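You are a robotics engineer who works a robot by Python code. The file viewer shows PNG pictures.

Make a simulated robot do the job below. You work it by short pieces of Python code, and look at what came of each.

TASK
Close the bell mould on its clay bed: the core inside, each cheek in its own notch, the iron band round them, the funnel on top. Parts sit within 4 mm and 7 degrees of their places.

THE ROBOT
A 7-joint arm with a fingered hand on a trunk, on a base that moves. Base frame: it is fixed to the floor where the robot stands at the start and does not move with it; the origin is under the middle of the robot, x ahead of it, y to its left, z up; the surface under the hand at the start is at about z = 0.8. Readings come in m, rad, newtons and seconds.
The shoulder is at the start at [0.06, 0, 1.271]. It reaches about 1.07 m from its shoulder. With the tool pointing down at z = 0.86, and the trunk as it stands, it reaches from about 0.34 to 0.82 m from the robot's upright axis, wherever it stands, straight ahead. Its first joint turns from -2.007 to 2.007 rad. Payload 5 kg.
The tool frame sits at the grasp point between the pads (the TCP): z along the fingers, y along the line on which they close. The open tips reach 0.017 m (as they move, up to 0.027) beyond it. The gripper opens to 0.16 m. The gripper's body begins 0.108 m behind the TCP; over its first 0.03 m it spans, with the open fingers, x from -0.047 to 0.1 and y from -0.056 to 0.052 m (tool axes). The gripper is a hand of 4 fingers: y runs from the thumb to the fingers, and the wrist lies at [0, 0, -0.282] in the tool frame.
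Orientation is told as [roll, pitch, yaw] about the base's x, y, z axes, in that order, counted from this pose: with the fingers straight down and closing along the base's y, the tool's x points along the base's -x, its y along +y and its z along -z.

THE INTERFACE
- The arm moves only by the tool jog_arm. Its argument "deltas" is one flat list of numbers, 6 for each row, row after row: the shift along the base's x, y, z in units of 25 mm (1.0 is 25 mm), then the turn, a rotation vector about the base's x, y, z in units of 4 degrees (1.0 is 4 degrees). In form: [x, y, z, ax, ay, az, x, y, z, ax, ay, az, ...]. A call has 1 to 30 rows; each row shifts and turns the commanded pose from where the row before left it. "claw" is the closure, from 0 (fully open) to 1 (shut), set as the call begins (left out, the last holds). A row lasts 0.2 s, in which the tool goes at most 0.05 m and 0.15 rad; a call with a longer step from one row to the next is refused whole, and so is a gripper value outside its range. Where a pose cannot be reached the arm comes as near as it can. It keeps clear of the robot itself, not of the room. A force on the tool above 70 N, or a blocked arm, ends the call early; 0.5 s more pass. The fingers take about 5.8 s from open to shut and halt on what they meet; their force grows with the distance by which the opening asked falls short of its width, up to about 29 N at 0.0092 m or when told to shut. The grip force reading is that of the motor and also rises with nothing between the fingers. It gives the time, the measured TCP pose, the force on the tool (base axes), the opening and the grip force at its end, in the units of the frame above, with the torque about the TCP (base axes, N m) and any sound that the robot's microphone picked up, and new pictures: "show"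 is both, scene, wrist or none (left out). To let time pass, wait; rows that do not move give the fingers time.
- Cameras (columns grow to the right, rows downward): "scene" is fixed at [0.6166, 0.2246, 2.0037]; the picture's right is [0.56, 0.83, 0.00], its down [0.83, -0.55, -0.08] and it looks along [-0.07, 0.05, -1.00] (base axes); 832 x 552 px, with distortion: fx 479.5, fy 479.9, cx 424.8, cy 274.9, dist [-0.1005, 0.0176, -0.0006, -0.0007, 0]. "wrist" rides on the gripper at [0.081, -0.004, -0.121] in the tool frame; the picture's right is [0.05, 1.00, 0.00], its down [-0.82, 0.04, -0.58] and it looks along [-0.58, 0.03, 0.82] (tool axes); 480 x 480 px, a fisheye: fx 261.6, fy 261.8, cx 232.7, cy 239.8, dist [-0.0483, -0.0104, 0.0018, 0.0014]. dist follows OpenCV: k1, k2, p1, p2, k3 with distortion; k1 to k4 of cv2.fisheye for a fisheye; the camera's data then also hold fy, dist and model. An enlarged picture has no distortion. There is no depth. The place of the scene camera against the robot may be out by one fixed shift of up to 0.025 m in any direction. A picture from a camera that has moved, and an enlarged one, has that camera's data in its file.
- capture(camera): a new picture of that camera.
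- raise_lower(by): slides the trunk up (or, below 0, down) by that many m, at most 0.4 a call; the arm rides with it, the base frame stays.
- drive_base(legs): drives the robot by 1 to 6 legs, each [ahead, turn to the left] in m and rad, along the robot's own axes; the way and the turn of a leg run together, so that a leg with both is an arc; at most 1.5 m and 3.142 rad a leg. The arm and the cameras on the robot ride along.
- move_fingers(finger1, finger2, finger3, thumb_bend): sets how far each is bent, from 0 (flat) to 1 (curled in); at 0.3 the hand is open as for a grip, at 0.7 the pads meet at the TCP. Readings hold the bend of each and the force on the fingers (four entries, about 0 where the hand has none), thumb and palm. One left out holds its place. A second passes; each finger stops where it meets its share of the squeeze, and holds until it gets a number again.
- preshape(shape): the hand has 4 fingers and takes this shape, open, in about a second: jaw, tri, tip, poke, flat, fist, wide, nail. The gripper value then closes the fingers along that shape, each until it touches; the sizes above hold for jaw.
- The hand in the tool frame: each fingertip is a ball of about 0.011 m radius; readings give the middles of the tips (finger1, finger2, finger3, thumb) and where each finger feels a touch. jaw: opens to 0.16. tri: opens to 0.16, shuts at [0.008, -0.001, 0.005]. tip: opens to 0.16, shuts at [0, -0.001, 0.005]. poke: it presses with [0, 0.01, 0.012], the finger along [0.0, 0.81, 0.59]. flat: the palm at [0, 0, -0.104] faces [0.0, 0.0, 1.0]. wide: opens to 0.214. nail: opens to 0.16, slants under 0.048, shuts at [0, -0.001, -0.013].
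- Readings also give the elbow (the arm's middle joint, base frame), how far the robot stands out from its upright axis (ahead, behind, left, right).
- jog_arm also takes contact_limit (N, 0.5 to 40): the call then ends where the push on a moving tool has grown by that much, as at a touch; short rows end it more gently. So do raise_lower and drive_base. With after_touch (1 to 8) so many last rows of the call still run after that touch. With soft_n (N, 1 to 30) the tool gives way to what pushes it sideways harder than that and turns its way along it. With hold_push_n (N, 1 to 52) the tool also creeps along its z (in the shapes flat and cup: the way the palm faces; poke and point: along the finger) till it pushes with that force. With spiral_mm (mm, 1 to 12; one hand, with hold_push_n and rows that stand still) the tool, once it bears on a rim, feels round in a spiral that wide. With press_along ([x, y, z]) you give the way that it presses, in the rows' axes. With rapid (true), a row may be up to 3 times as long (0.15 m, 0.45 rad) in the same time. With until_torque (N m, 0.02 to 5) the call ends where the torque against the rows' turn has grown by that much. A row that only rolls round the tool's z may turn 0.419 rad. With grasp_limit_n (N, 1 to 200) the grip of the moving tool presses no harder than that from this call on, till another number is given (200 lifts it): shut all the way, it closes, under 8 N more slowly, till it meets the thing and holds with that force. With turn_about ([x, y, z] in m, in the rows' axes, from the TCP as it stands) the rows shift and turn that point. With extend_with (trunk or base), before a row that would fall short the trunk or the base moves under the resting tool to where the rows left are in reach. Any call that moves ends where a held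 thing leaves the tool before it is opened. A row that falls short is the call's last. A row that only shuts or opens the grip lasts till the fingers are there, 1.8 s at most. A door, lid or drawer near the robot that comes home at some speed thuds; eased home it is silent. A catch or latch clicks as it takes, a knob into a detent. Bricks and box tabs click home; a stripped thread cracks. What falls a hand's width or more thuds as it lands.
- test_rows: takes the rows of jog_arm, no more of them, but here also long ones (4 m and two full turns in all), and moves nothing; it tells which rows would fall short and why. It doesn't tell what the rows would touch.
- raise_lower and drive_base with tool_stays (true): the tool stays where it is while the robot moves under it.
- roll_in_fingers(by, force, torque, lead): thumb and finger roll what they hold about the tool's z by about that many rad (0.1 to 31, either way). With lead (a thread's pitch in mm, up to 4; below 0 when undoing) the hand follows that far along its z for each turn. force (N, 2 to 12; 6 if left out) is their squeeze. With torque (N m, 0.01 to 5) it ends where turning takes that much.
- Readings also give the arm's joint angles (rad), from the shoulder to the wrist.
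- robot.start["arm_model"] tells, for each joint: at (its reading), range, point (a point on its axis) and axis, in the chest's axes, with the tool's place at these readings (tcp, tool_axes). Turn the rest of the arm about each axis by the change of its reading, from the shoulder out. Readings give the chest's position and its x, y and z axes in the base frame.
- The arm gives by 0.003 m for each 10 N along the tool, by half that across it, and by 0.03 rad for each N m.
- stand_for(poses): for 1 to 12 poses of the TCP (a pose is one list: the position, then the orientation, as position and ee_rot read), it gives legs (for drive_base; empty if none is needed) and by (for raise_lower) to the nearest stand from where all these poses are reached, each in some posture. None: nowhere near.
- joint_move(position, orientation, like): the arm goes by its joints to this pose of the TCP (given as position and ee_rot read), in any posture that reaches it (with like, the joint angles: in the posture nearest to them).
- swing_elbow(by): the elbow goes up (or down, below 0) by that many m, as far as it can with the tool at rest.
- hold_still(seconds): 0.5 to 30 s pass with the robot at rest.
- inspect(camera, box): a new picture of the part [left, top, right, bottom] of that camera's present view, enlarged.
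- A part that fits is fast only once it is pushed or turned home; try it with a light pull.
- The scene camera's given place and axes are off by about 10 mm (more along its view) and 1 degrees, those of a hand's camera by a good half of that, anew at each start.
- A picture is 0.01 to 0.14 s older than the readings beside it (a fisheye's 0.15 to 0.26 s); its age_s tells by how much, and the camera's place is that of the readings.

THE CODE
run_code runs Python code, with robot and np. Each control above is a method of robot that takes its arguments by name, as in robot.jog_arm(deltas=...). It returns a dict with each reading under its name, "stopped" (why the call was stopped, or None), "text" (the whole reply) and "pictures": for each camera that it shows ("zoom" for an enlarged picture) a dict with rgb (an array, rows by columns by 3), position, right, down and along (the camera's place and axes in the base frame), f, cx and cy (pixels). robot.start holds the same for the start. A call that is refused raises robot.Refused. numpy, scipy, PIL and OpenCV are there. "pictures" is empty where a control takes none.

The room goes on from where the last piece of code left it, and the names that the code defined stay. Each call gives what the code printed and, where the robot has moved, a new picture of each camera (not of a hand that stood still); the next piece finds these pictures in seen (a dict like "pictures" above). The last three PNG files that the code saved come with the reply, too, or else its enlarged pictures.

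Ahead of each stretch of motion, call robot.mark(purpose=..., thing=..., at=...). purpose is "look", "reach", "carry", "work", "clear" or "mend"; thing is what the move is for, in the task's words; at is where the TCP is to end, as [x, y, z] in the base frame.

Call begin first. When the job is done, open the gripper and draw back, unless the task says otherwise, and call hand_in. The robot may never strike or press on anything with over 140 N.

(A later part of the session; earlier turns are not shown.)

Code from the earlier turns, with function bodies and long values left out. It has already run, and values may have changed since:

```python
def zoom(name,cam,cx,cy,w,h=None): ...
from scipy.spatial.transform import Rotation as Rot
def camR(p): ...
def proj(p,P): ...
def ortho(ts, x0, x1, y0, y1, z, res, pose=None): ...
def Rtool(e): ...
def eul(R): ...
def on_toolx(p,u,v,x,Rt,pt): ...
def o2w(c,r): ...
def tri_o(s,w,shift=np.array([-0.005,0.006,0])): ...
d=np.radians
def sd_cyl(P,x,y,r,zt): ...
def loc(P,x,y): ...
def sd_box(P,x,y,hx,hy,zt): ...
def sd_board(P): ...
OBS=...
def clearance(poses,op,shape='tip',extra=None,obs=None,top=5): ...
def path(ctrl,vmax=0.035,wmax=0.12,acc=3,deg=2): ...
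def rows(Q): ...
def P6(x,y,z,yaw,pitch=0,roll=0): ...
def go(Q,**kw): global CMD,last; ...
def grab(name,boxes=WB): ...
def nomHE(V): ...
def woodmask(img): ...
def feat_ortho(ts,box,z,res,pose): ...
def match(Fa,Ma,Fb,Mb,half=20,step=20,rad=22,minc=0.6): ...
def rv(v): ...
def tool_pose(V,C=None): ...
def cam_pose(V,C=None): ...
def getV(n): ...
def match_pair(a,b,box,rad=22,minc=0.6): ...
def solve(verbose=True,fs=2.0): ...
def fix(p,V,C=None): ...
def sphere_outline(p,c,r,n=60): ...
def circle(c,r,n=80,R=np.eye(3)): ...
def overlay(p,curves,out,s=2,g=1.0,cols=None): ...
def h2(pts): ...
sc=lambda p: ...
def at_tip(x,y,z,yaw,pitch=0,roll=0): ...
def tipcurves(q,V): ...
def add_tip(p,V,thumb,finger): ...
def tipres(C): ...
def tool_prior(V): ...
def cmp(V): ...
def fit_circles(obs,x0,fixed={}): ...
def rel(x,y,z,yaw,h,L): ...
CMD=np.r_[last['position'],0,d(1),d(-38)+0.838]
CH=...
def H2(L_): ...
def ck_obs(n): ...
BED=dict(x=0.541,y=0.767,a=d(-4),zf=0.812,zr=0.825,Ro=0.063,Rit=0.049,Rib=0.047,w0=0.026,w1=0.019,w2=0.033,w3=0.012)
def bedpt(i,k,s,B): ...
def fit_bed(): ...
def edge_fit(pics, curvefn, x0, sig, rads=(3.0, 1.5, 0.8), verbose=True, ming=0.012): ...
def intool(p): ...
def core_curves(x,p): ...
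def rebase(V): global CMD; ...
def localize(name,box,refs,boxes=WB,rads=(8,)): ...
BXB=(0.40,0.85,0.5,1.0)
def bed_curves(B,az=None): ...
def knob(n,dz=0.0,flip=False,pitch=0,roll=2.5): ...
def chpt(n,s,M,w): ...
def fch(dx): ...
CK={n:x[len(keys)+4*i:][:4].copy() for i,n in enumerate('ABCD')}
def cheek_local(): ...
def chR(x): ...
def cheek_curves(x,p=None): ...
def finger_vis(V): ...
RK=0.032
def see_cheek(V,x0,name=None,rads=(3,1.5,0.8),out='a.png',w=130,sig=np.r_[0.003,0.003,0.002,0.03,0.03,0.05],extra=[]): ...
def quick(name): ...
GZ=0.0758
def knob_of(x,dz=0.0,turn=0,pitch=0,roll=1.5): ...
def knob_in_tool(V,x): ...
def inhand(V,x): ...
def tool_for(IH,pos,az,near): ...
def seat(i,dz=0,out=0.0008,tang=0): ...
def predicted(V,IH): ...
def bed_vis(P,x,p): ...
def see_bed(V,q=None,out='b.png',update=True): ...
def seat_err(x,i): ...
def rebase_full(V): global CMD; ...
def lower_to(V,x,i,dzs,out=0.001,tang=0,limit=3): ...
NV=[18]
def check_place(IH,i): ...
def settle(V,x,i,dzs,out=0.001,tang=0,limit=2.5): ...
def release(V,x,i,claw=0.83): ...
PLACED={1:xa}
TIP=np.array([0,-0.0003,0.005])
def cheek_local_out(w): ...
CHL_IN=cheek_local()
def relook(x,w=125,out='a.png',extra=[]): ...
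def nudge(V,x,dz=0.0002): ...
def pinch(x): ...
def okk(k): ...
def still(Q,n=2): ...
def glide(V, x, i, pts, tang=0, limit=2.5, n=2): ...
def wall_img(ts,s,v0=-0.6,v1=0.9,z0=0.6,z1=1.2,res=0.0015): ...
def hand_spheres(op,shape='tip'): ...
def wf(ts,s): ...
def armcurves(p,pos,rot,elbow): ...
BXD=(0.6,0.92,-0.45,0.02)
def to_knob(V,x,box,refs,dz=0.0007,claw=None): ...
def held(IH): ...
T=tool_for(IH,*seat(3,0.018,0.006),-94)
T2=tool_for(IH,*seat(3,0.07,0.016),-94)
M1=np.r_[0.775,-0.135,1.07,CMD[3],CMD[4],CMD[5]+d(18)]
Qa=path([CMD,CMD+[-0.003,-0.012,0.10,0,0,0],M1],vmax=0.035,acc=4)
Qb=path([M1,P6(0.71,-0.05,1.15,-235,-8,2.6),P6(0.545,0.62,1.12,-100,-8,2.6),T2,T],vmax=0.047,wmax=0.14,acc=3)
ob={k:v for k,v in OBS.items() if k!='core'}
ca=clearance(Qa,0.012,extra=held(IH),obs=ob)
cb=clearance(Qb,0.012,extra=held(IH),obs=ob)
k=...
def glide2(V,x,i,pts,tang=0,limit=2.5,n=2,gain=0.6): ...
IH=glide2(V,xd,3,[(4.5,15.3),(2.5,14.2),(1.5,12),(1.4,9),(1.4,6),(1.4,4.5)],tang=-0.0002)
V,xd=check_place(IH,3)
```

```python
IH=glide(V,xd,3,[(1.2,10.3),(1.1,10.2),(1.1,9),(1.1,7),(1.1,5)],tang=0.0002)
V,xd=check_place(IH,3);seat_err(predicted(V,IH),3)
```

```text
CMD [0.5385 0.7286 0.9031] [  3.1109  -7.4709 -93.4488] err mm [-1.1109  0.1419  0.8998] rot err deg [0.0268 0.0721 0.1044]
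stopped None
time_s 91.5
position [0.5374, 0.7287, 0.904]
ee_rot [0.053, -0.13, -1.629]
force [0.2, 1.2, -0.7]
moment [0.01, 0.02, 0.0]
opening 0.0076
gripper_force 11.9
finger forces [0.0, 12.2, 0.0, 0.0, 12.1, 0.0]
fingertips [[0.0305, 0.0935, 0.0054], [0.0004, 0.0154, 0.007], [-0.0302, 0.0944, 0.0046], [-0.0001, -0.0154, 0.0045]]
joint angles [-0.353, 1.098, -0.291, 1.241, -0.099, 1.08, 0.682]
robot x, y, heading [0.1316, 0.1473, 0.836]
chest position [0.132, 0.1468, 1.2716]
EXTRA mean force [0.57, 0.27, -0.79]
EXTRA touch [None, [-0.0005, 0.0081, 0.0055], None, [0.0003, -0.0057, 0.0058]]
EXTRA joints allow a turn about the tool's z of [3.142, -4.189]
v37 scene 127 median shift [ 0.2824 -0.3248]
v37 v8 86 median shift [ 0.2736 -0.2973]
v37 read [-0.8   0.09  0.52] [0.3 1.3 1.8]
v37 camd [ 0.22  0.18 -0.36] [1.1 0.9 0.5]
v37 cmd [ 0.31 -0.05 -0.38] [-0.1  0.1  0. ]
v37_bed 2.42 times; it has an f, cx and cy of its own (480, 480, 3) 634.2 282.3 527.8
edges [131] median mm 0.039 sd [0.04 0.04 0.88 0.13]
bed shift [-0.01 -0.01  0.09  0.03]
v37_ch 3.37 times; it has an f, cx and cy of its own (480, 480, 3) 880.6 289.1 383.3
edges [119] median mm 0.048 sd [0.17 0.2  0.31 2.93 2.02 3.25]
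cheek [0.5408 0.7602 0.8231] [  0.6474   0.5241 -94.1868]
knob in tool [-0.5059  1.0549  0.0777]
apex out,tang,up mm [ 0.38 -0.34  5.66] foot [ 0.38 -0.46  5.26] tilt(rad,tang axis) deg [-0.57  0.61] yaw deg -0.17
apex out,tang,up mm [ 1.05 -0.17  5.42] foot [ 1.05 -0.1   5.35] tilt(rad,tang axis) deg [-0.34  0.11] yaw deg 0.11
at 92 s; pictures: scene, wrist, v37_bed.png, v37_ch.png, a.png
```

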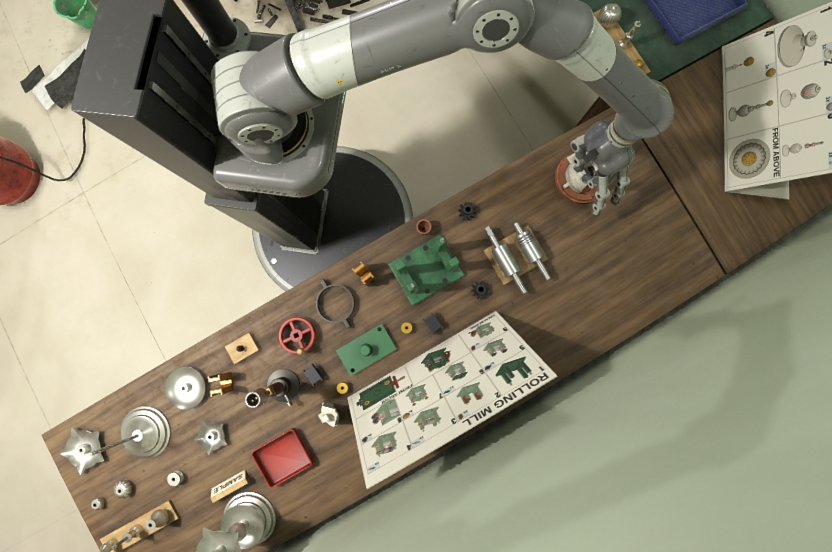

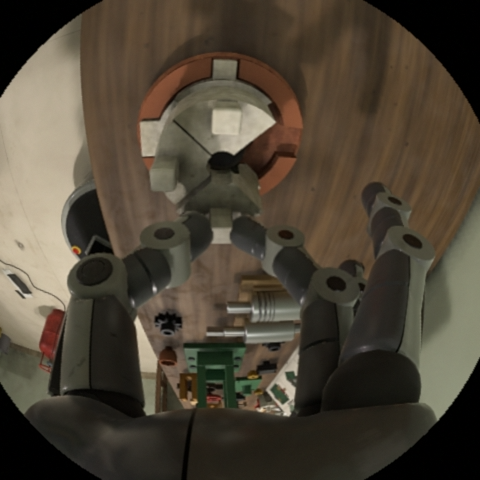

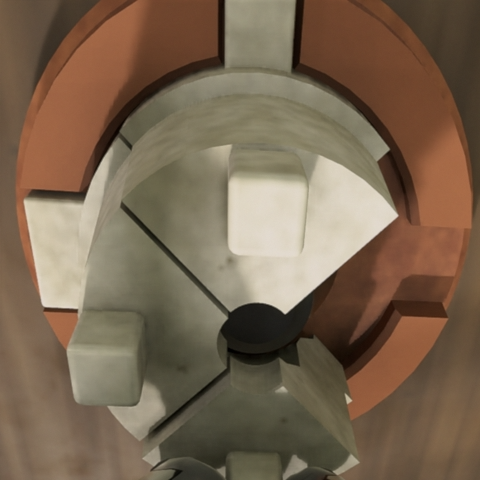

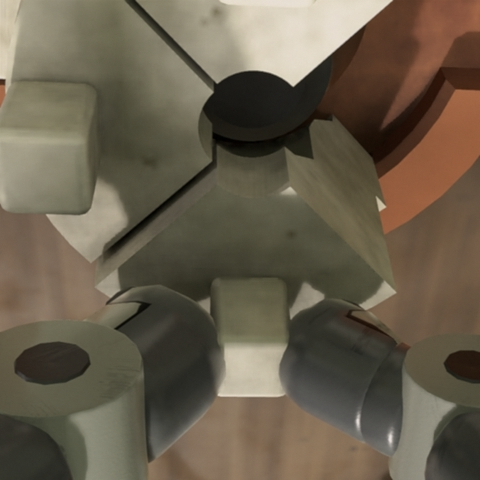

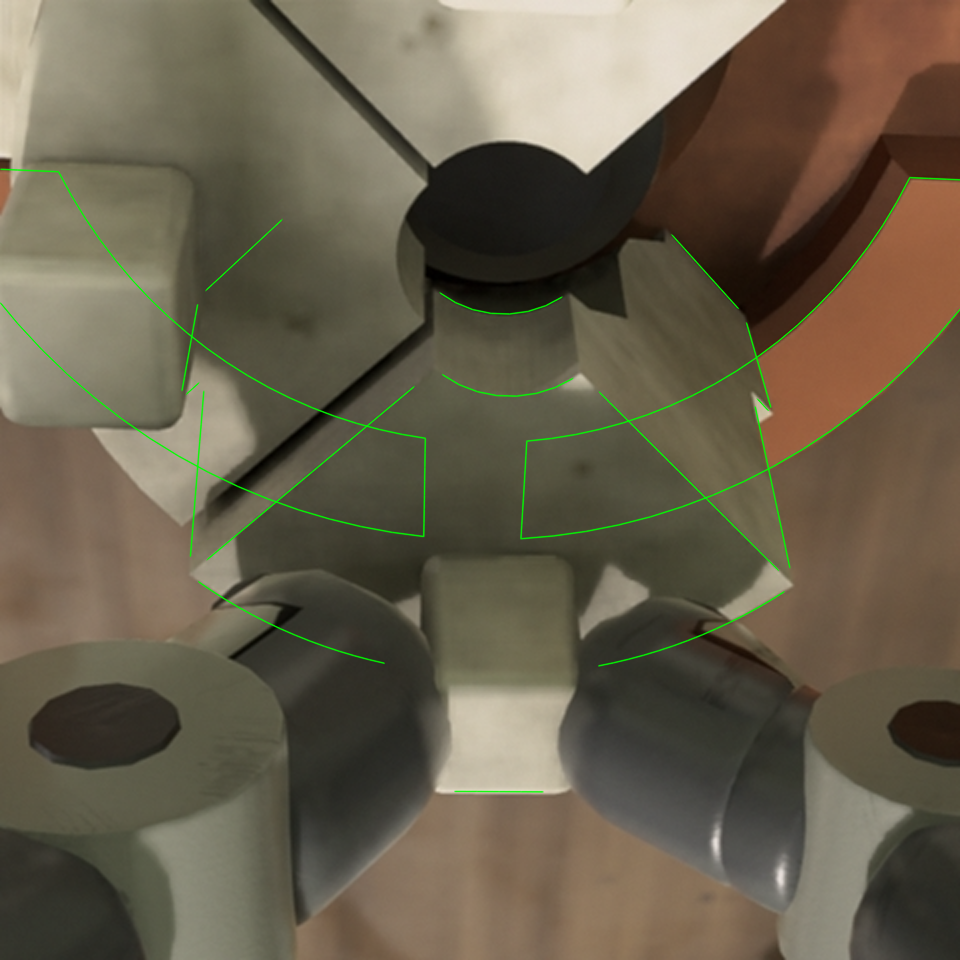

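```python
xm=(xd+predicted(V,IH))/2
IH=glide(V,xm,3,[(0.9,3.5),(0.9,2),(0.9,1),(0.9,0.3),(0.9,-0.3),(0.9,-0.8)],tang=-0.0002,n=1)
V,xd=check_place(IH,3);seat_err(predicted(V,IH),3)
```

```text
CMD [0.5385 0.7289 0.8982] [  3.2086  -7.3339 -93.3921] err mm [0. 0. 0.] rot err deg [0. 0. 0.]
stopped stopped in row 6: the force on the tool changed by as much as was asked; the commanded pose now lies on the row's line, as far along as the tool got
time_s 93.3
position [0.5385, 0.7289, 0.8982]
ee_rot [0.056, -0.128, -1.63]
force [-0.9, 0.3, 0.4]
moment [0.05, 0.01, 0.01]
opening 0.0076
gripper_force 12.0
finger forces [0.0, 12.4, 0.0, 0.0, 12.8, 0.0]
fingertips [[0.0305, 0.0935, 0.0054], [0.0004, 0.0154, 0.007], [-0.0302, 0.0944, 0.0046], [-0.0001, -0.0154, 0.0045]]
joint angles [-0.351, 1.11, -0.29, 1.234, -0.096, 1.075, 0.684]
robot x, y, heading [0.1316, 0.1473, 0.836]
chest position [0.1319, 0.1467, 1.2716]
EXTRA touch [None, [0.0001, 0.0086, 0.006], None, [0.0006, -0.0058, 0.0048]]
EXTRA joints allow a turn about the tool's z of [3.142, -4.189]
EXTRA stopped in row 6 the force on the tool changed by as much as was asked; the commanded pose now lies on the row's line, as far along as the tool got
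v38 scene 127 median shift [-0.1168  0.3041]
v38 v8 86 median shift [-0.113   0.2931]
v38 read [-0.24 -0.06  0.02] [ 1.3 -1.3  0.9]
v38 camd [ 0.15 -0.63  0.01] [-0.3 -0.   0.4]
v38 cmd [-0.24 -0.06  0.02] [ 1.3 -1.3  0.9]
v38_bed 2.45 times; it has an f, cx and cy of its own (480, 480, 3) 641.8 285.7 521.0
edges [123] median mm 0.021 sd [0.04 0.04 0.95 0.13]
bed shift [ 0.02 -0.03 -0.07 -0.01]
v38_ch 3.37 times; it has an f, cx and cy of its own (480, 480, 3) 880.6 289.1 383.3
edges [120] median mm 0.131 sd [0.22 0.2  0.34 3.04 2.3  4.1 ]
cheek [0.5409 0.7632 0.8216] [  0.0528   0.1734 -94.7774]
knob in tool [ 2.3424 -0.1142 -4.5284]
apex out,tang,up mm [-2.68 -0.46  4.17] foot [-2.68 -0.96  4.14] tilt(rad,tang axis) deg [-0.18  0.04] yaw deg -0.76
apex out,tang,up mm [0.23 0.25 0.27] foot [0.23 0.24 0.  ] tilt(rad,tang axis) deg [-0.43  0.41] yaw deg -0.01
at 93 s; pictures: scene, wrist, v38_bed.png, v38_ch.png, a.png
```

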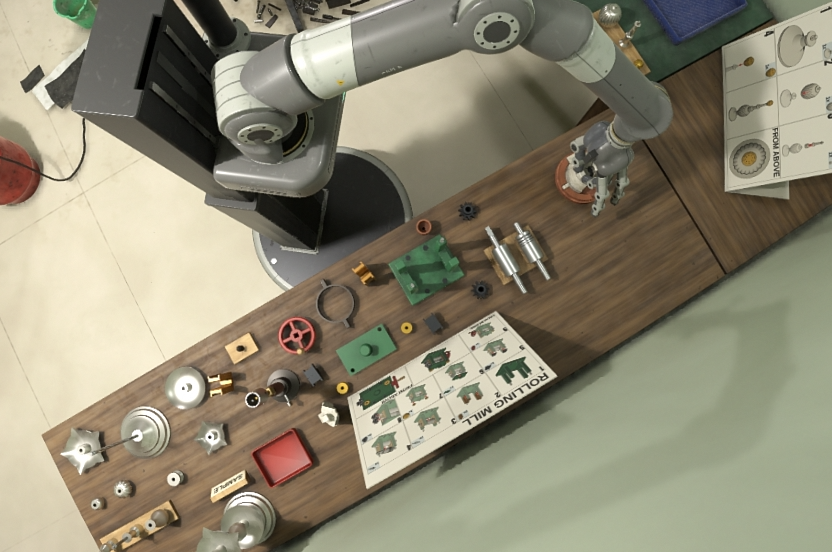

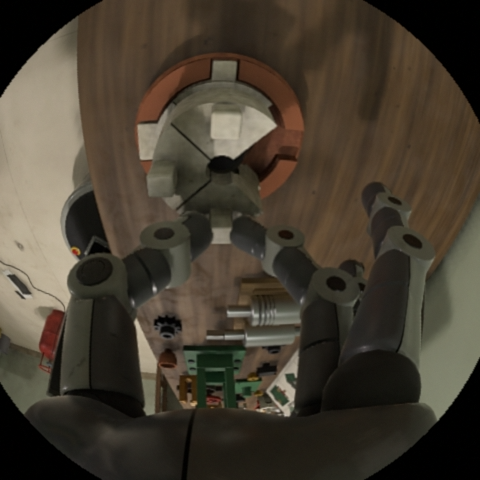

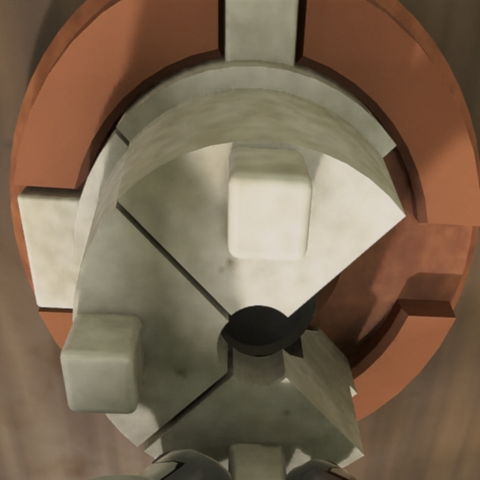

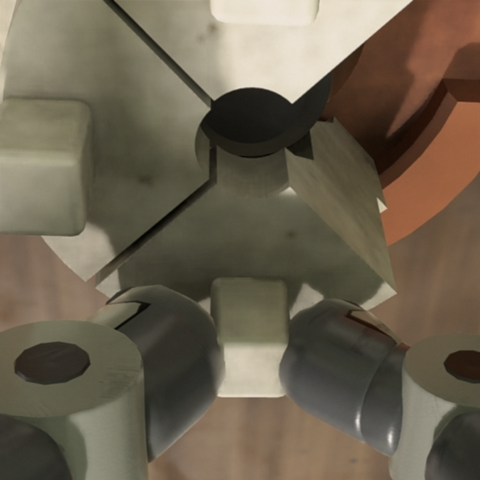

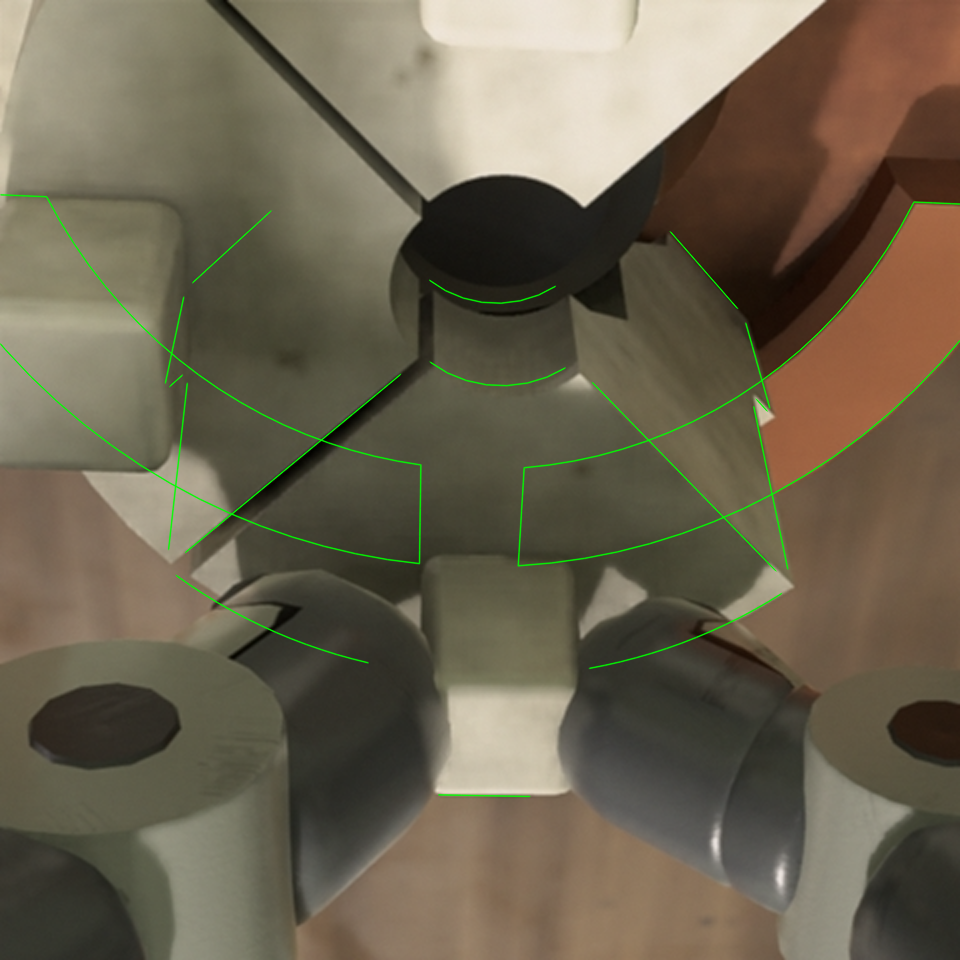

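```python
def top_local():
    M=CH;cs=[]
    def ln(a,b,n,t0=0.08,t1=0.92): t=np.linspace(t0,t1,n)[:,None];cs.append(a*(1-t)+b*t)
    def arc(r,z,a0,a1,n): t=np.radians(np.linspace(a0,a1,n));cs.append(np.c_[r*np.cos(t),r*np.sin(t),0*t+z])
    for s in (1,-1): ln(chpt('ti',s,M,0),chpt('to',s,M,0),20,0,1)
    arc(M['Rt'],M['H'],-45,45,30);arc(M['ri'],M['H'],-43,43,8)
    cs.append(np.array([chpt(k,s,M,0) for k,s in (('ko',1),('ko',-1),('ki',-1),('ki',1),('ko',1))]))
    return cs
TOPL=top_local()
def top_curves(x): return [c@chR(x).T+x[:3] for c in TOPL]
def release(V,x,i,claw=0.83):
    rebase_full(V)
    robot.mark(purpose='clear',thing='cheek',at=(CMD[:3]+[0,0,0.025]).tolist())
    go([CMD]+[CMD+[0,0,z,0,0,0] for z in (0.00005,0.0001,0.0005,0.0015,0.003,0.007,0.015,0.025)],claw=claw)
    NV[0]+=1
    V=localize('v%d'%NV[0],BXB,['scene','v8'],rads=(8,));see_bed(V,out=None)
    x=x.copy();x[3:5]=0;x[2]=BED['zf'];PLACED[i]=x
    uv=proj(fix(V['full'],V),[[BED['x'],BED['y'],BED['zf']+0.06]])[0];q=fix(zoom('top','wrist',uv[0],uv[1],135),V)
    overlay(q,sum([top_curves(x) for x in PLACED.values()],[]),'a.png');return V
xd=predicted(V,IH);V=release(V,xd,3)
q=fix(zoom('tmp','scene',328,414,70),'scene')
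xcc=np.r_[0.6738,-0.060,0.8017,0,0,CK['C'][2]]
oC={k:v for k,v in OBS.items() if k!='chC'}
for turn,pit in ((0,0),(-2,0),(-3,3)): print(clearance([knob_of(xcc,0,turn,pit,2.6)],0.026,obs=oC,top=3))
overlay(q,top_curves(xcc),'b.png',s=1);
```

```text
CMD [0.5387 0.729  0.9232] [  3.1357  -7.4132 -93.4355] err mm [-1.0409 -0.7571  1.7248] rot err deg [-0.0293  0.1001 -0.0267]
stopped None
time_s 96.2
position [0.5377, 0.7282, 0.9249]
ee_rot [0.053, -0.13, -1.631]
force [0.5, 1.1, -0.8]
moment [-0.01, 0.02, 0.02]
opening 0.0254
gripper_force 0.0
finger forces [0.1, 0.1, 0.0, 0.0, 0.1, 0.0]
fingertips [[0.0303, 0.1249, -0.0153], [0.0, 0.0232, 0.0069], [-0.0299, 0.1223, -0.0118], [-0.0008, -0.0271, 0.0054]]
joint angles [-0.358, 1.061, -0.298, 1.253, -0.11, 1.107, 0.672]
robot x, y, heading [0.1316, 0.1473, 0.836]
chest position [0.1318, 0.1468, 1.2716]
EXTRA joints allow a turn about the tool's z of [3.142, -4.189]
v39 scene 187 median shift [0.384  0.1694]
v39 v8 138 median shift [0.3656 0.0741]
v39 read [-0.69 -0.17  0.66] [-3.   1.9  0.6]
v39 camd [ 0.43 -0.35 -0.67] [-2.7  1.7 -0.6]
v39 cmd [ 0.35  0.59 -1.07] [-2.4  0.2  1. ]
v39_bed 2.33 times; it has an f, cx and cy of its own (480, 480, 3) 609.6 285.0 544.9
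edges [142] median mm 0.044 sd [0.04 0.03 0.85 0.14]
bed shift [ 0.03 -0.02 -0.13 -0.05]
top 2.83 times; it has an f, cx and cy of its own (480, 480, 3) 740.6 284.4 539.0
tmp 11.17 times; it has an f, cx and cy of its own (550, 832, 3) 5356.3 1513.6 -1294.3
[('board', (0.0115, 0, [0.03, 0.078, -0.051])), ('torch', (0.0441, 0, [-0.03, -0.036, -0.147])), ('cup', (0.0806, 0, [0.0, -0.034, -0.014]))]
[('board', (0.0139, 0, [0.03, 0.071, -0.06])), ('torch', (0.0439, 0, [-0.03, -0.036, -0.147])), ('cup', (0.0813, 0, [0.0, -0.034, -0.014]))]
[('board', (0.0187, 0, [0.03, 0.078, -0.051])), ('torch', (0.0398, 0, [-0.03, -0.036, -0.147])), ('cup', (0.0811, 0, [0.0, -0.034, -0.014]))]
at 96 s; pictures: scene, wrist, a.png, tmp.png, b.png
```

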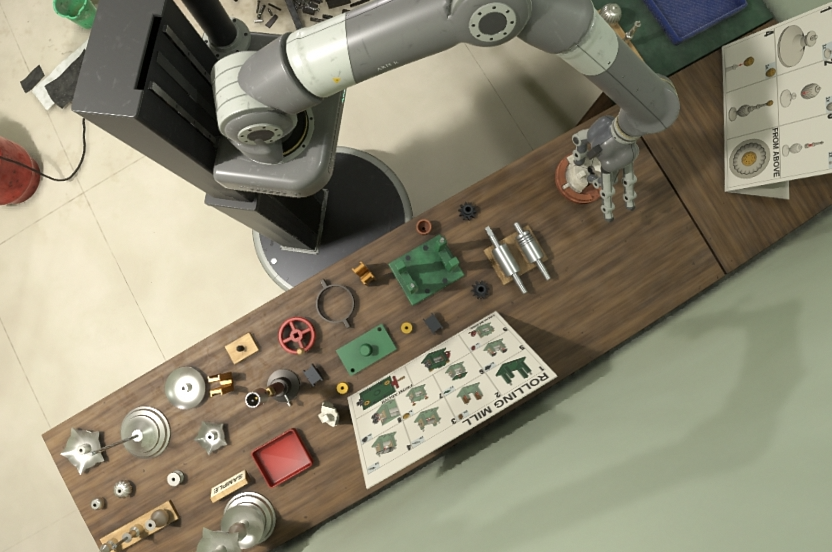

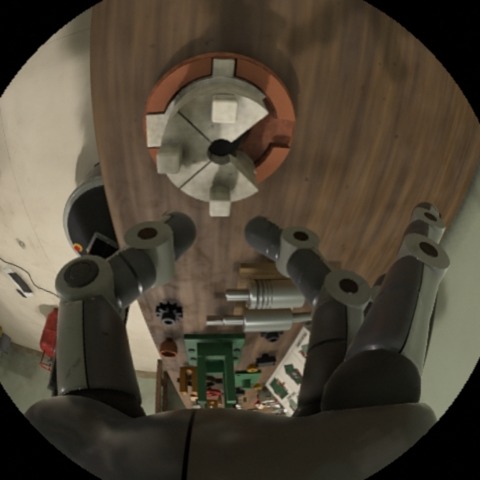

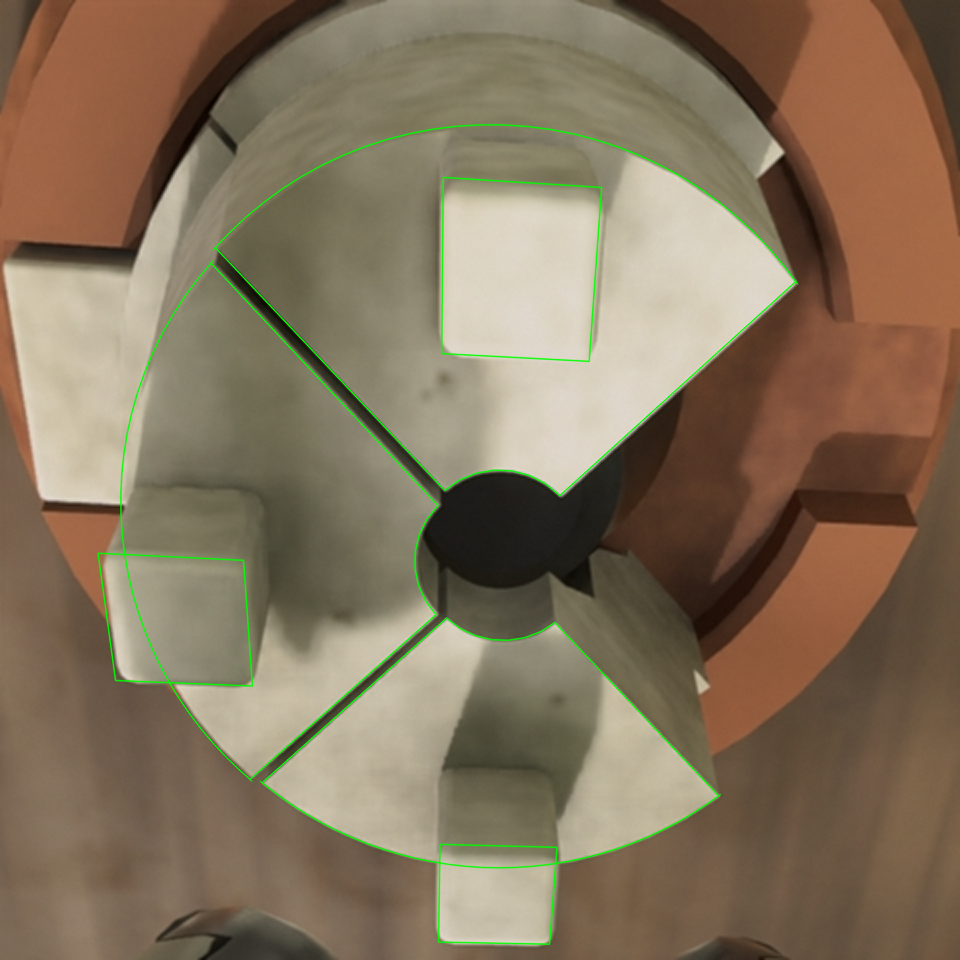

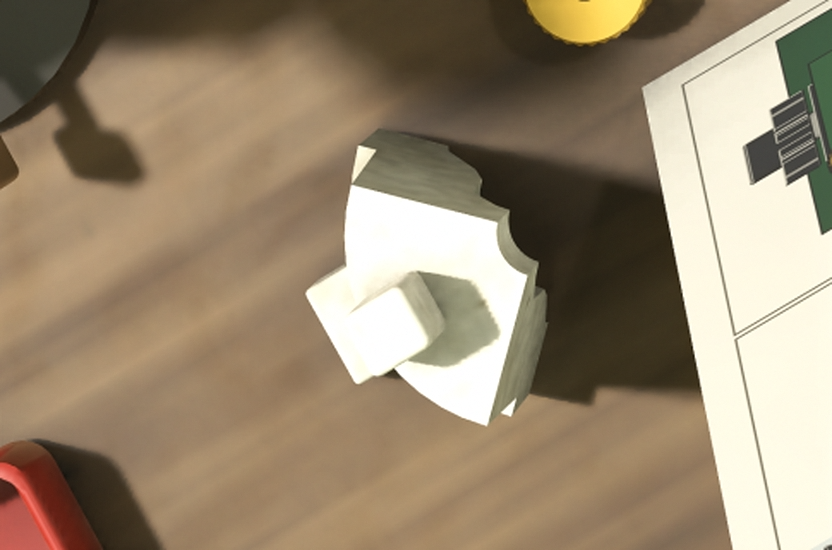

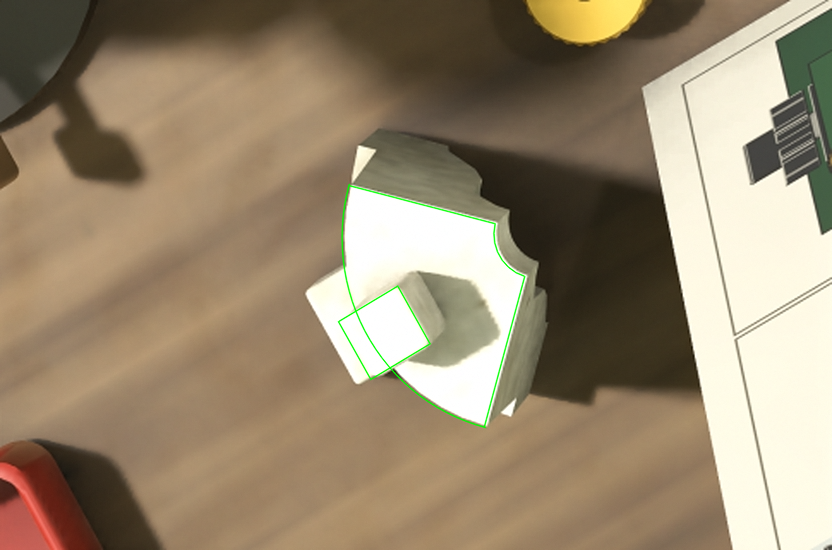

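```python
OBS['mill']=lambda P:sd_box(P,0.513,0.30,0.062,0.078,0.97)
rebase_full(V)
G=knob_of(xcc,0,-2,2,2.6)
Q=path([CMD,P6(0.545,0.68,1.06,-94,-5,3),P6(0.645,-0.085,1.08,-95.6,2,2.6),G+[-0.003,-0.014,0.12,0,0,0],G+[0,-0.003,0.04,0,0,0]],vmax=0.046,acc=3)
c=clearance(Q[1:],0.026);print(len(Q),c)
robot.mark(purpose='reach',thing='cheek',at=G[:3].tolist())
if c[0][1][0]>0.015:
    go(still(Q))
    CHL=CHL_IN;BXE=(0.45,0.9,-0.35,0.2)
    NV[0]+=1;V=localize('v%d'%NV[0],BXE,['scene','v30'],rads=(10,))
    xcc=see_cheek(V,xcc,w=110);print(knob_in_tool(V,xcc))
```

```text
25 [('board', (0.0196, 23, [0.03, 0.085, -0.042])), ('core', (0.0246, 0, [0.0, -0.024, 0.004])), ('chC', (0.0269, 23, [0.0, -0.024, 0.004])), ('torch', (0.0413, 21, [0.0, -0.068, -0.06])), ('mill', (0.0794, 9, [0.0, -0.024, 0.004]))]
CMD [ 0.6718 -0.0951  0.9225] [  2.6      2.     -95.6288] err mm [ 0.67   -1.0831 -1.9054] rot err deg [-0.0381  0.1407 -0.165 ]
stopped None
time_s 101.4
position [0.6725, -0.0962, 0.9206]
ee_rot [0.043, 0.034, -1.672]
force [-0.2, 0.5, 1.1]
moment [-0.06, -0.05, -0.03]
opening 0.0252
gripper_force 0.1
finger forces [0.0, 0.0, 0.0, 0.1, 0.0, 0.0]
fingertips [[0.0303, 0.1249, -0.0153], [0.0, 0.0232, 0.0069], [-0.0299, 0.1223, -0.0118], [-0.0008, -0.0271, 0.0054]]
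joint angles [1.133, 0.862, -0.326, 1.703, 0.314, 0.742, -1.014]
robot x, y, heading [0.1316, 0.1473, 0.836]
chest position [0.132, 0.1464, 1.2717]
EXTRA mean force [0.14, -0.34, -0.35]
EXTRA joints allow a turn about the tool's z of [4.887, -2.967]
v40 scene 69 median shift [0.7886 0.4221]
v40 v30 63 median shift [0.8305 0.3957]
v40 read [-0.96 -1.11 -0.35] [ 1.4 -0.7  0.2]
v40 camd [-0.37  0.65  0.14] [-2.3 -1.5  0.1]
v40 cmd [-1.63 -0.03  1.56] [ 2.  -3.1  3.1]
v40_ch 3.90 times; it has an f, cx and cy of its own (480, 480, 3) 1020.4 318.9 490.5
edges [153] median mm 0.032 sd [0.14 0.11 0.27 1.99 1.82 2.32]
cheek [ 0.6736 -0.0597  0.8013] [ -0.0738   0.0073 -93.5465]
[ 1.9464 -3.7436 38.7498]
at 101 s; pictures: scene, wrist, v40_ch.png, a.png
```

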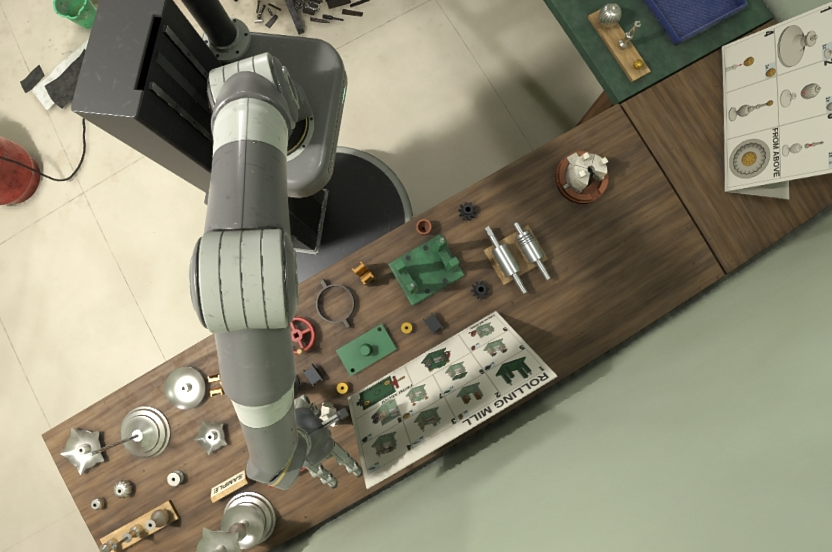

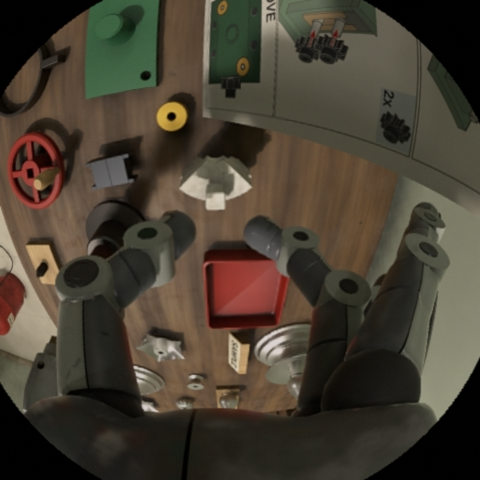

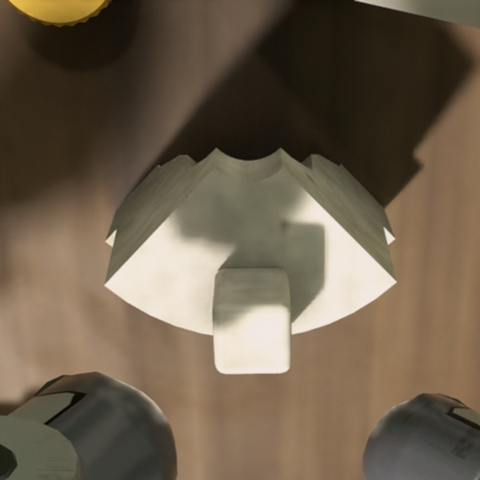

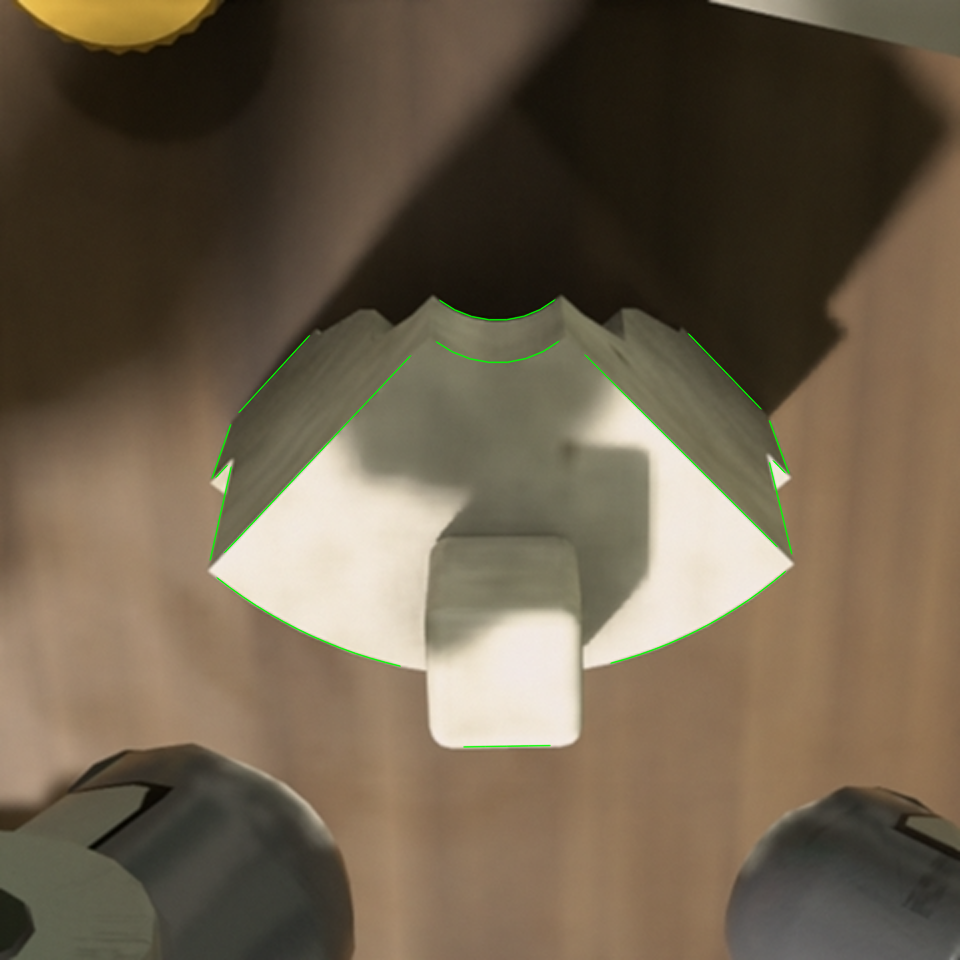

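```python
def to_knob(V,x,box,refs,dz=0.0007):
    rebase_full(V);tp,tR=tool_pose(V)
    dl=x[:3]+chR(x)@[RK,0,GZ]-(tp+tR@TIP);T=CMD+np.r_[dl+[0,0,dz],0,0,0]
    robot.mark(purpose='reach',thing='cheek',at=T[:3].tolist())
    go(still(path([CMD,T+[0,0,0.02,0,0,0],T],vmax=0.015)))
    NV[0]+=1;V=localize('v%d'%NV[0],box,refs);x=see_cheek(V,x,w=125);k=knob_in_tool(V,x);print('knob in tool',k);return V,x,k
V,xcc,k=to_knob(V,xcc,BXE,['scene','v40'],dz=0.0007)
if okk(k): V,xcc,k=pinch(xcc)
```

```text
CMD [ 0.6717 -0.0917  0.8829] [  2.4327   1.8663 -95.8118] err mm [-1.5986 -0.2217  0.4438] rot err deg [ 0.0782 -0.0391  0.0122]
stopped None
time_s 102.9
position [0.6701, -0.0919, 0.8833]
ee_rot [0.043, 0.034, -1.672]
force [0.0, -0.3, -0.7]
moment [-0.03, 0.0, 0.0]
opening 0.0252
gripper_force 0.0
finger forces [0.0, 0.0, 0.0, 0.0, 0.0, 0.1]
fingertips [[0.0303, 0.1249, -0.0153], [0.0, 0.0232, 0.0069], [-0.0299, 0.1223, -0.0118], [-0.0008, -0.0271, 0.0054]]
joint angles [1.154, 0.927, -0.291, 1.696, 0.36, 0.668, -1.016]
robot x, y, heading [0.1316, 0.1473, 0.836]
chest position [0.1321, 0.1464, 1.2716]
EXTRA mean force [0.07, 0.37, 0.14]
EXTRA joints allow a turn about the tool's z of [4.712, -2.967]
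v41 scene 51 median shift [ 0.3065 -0.0473]
v41 v40 63 median shift [0.3259 0.0215]
v41 read [-0.83 -0.78 -0.21] [1.3 1.5 0.6]
v41 camd [-0.79  0.04 -0.55] [ 0.6 -0.7 -0.7]
v41 cmd [ 0.77 -0.56 -0.65] [-0.1  2.1  0.4]
v41_ch 3.54 times; it has an f, cx and cy of its own (480, 480, 3) 926.2 292.9 371.7
edges [127] median mm 0.031 sd [0.19 0.12 0.32 2.14 2.02 3.35]
cheek [ 0.6737 -0.0597  0.8012] [ -0.0466  -0.0339 -93.6777]
knob in tool [-0.5968  0.682   1.463 ]
at 103 s; pictures: scene, wrist, v41_ch.png, a.png
```

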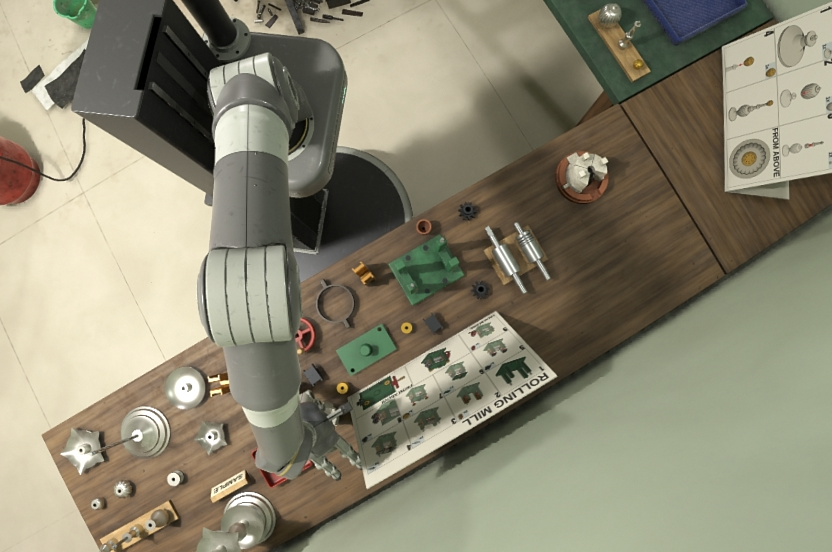

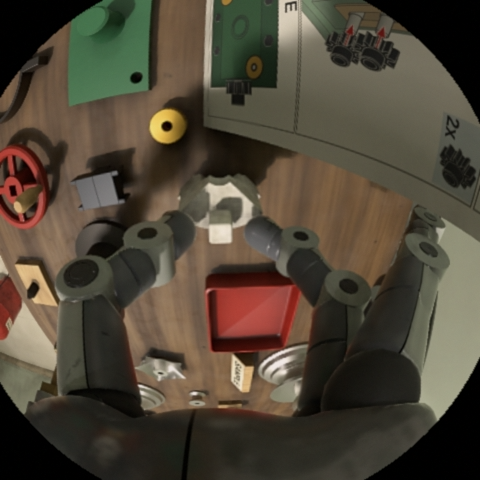

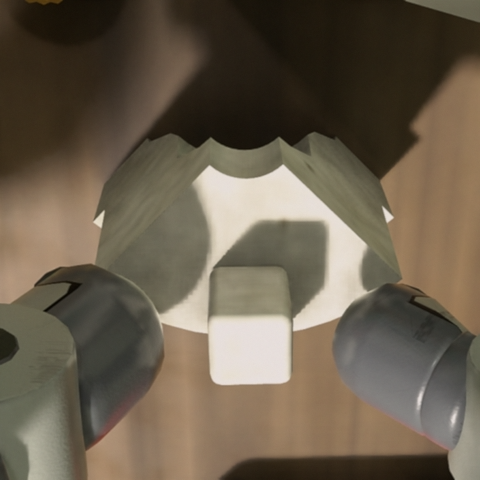

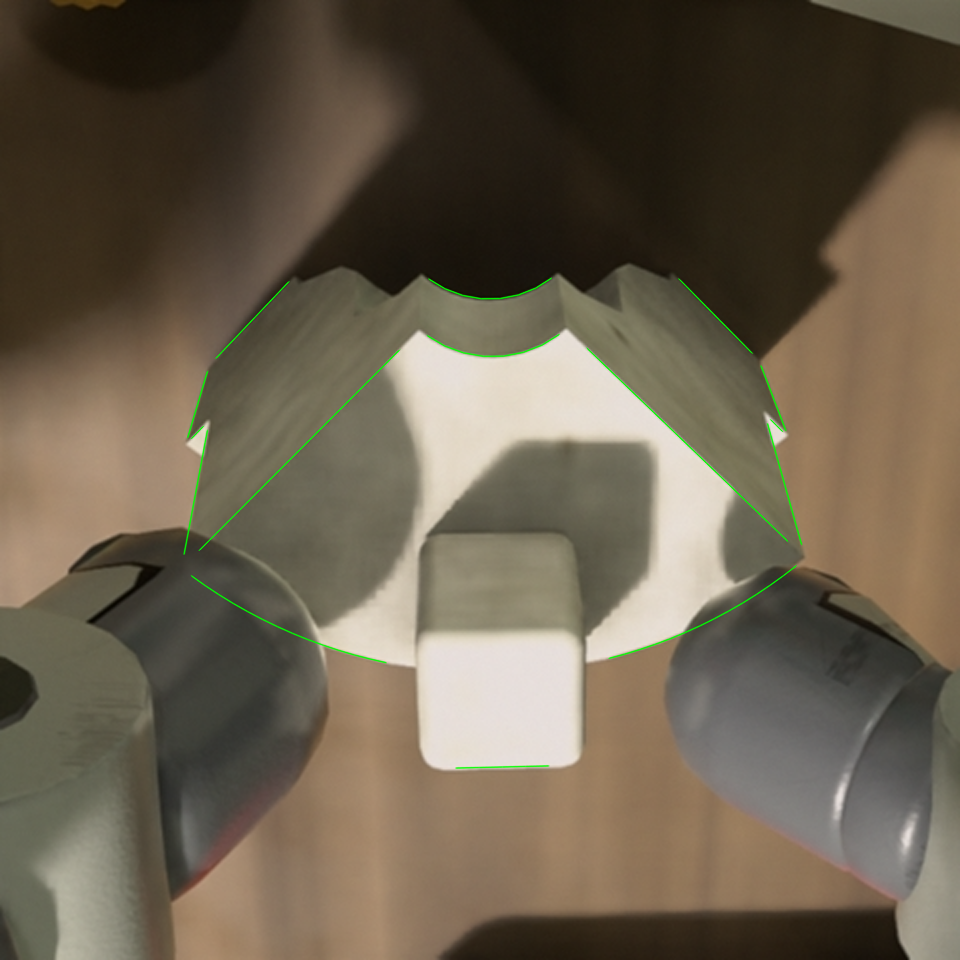

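```python
rebase_full(V);T=CMD+[0,0,-0.0012,0,0,0]
go([CMD,T,T,T,T],claw=1.0,grasp_limit_n=12)
V,xcc,k=relook(xcc)
```

```text
CMD [ 0.6709 -0.0911  0.8823] [  2.5543   1.8822 -95.8312] err mm [-1.3307 -1.3818 -0.5076] rot err deg [0.0747 0.0834 0.0357]
stopped None
time_s 104.2
position [0.6696, -0.0925, 0.8818]
ee_rot [0.043, 0.034, -1.672]
force [0.4, -0.4, -0.1]
moment [0.02, -0.03, -0.02]
opening 0.0092
gripper_force 12.0
finger forces [0.1, 10.0, 0.0, 0.0, 9.9, 0.1]
fingertips [[0.0301, 0.1193, -0.0102], [0.0006, 0.0155, 0.0065], [-0.0296, 0.117, -0.0083], [0.0001, -0.0175, 0.0042]]
joint angles [1.154, 0.929, -0.291, 1.696, 0.361, 0.667, -1.016]
robot x, y, heading [0.1316, 0.1473, 0.836]
chest position [0.1322, 0.1463, 1.2716]
EXTRA mean force [-0.1, -0.17, 0.37]
EXTRA touch [None, [-0.0001, 0.0073, 0.0063], None, [0.0004, -0.0068, 0.0036]]
EXTRA joints allow a turn about the tool's z of [4.712, -2.967]
v42_ch 3.54 times; it has an f, cx and cy of its own (480, 480, 3) 926.2 292.9 367.6
edges [129] median mm 0.036 sd [0.18 0.12 0.34 2.19 1.91 3.28]
cheek [ 0.6733 -0.0593  0.801 ] [  0.0603   0.1446 -94.0535]
knob in tool [-0.3563  0.3676  0.5172]
at 104 s; pictures: scene, wrist, v42_ch.png, a.png
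```

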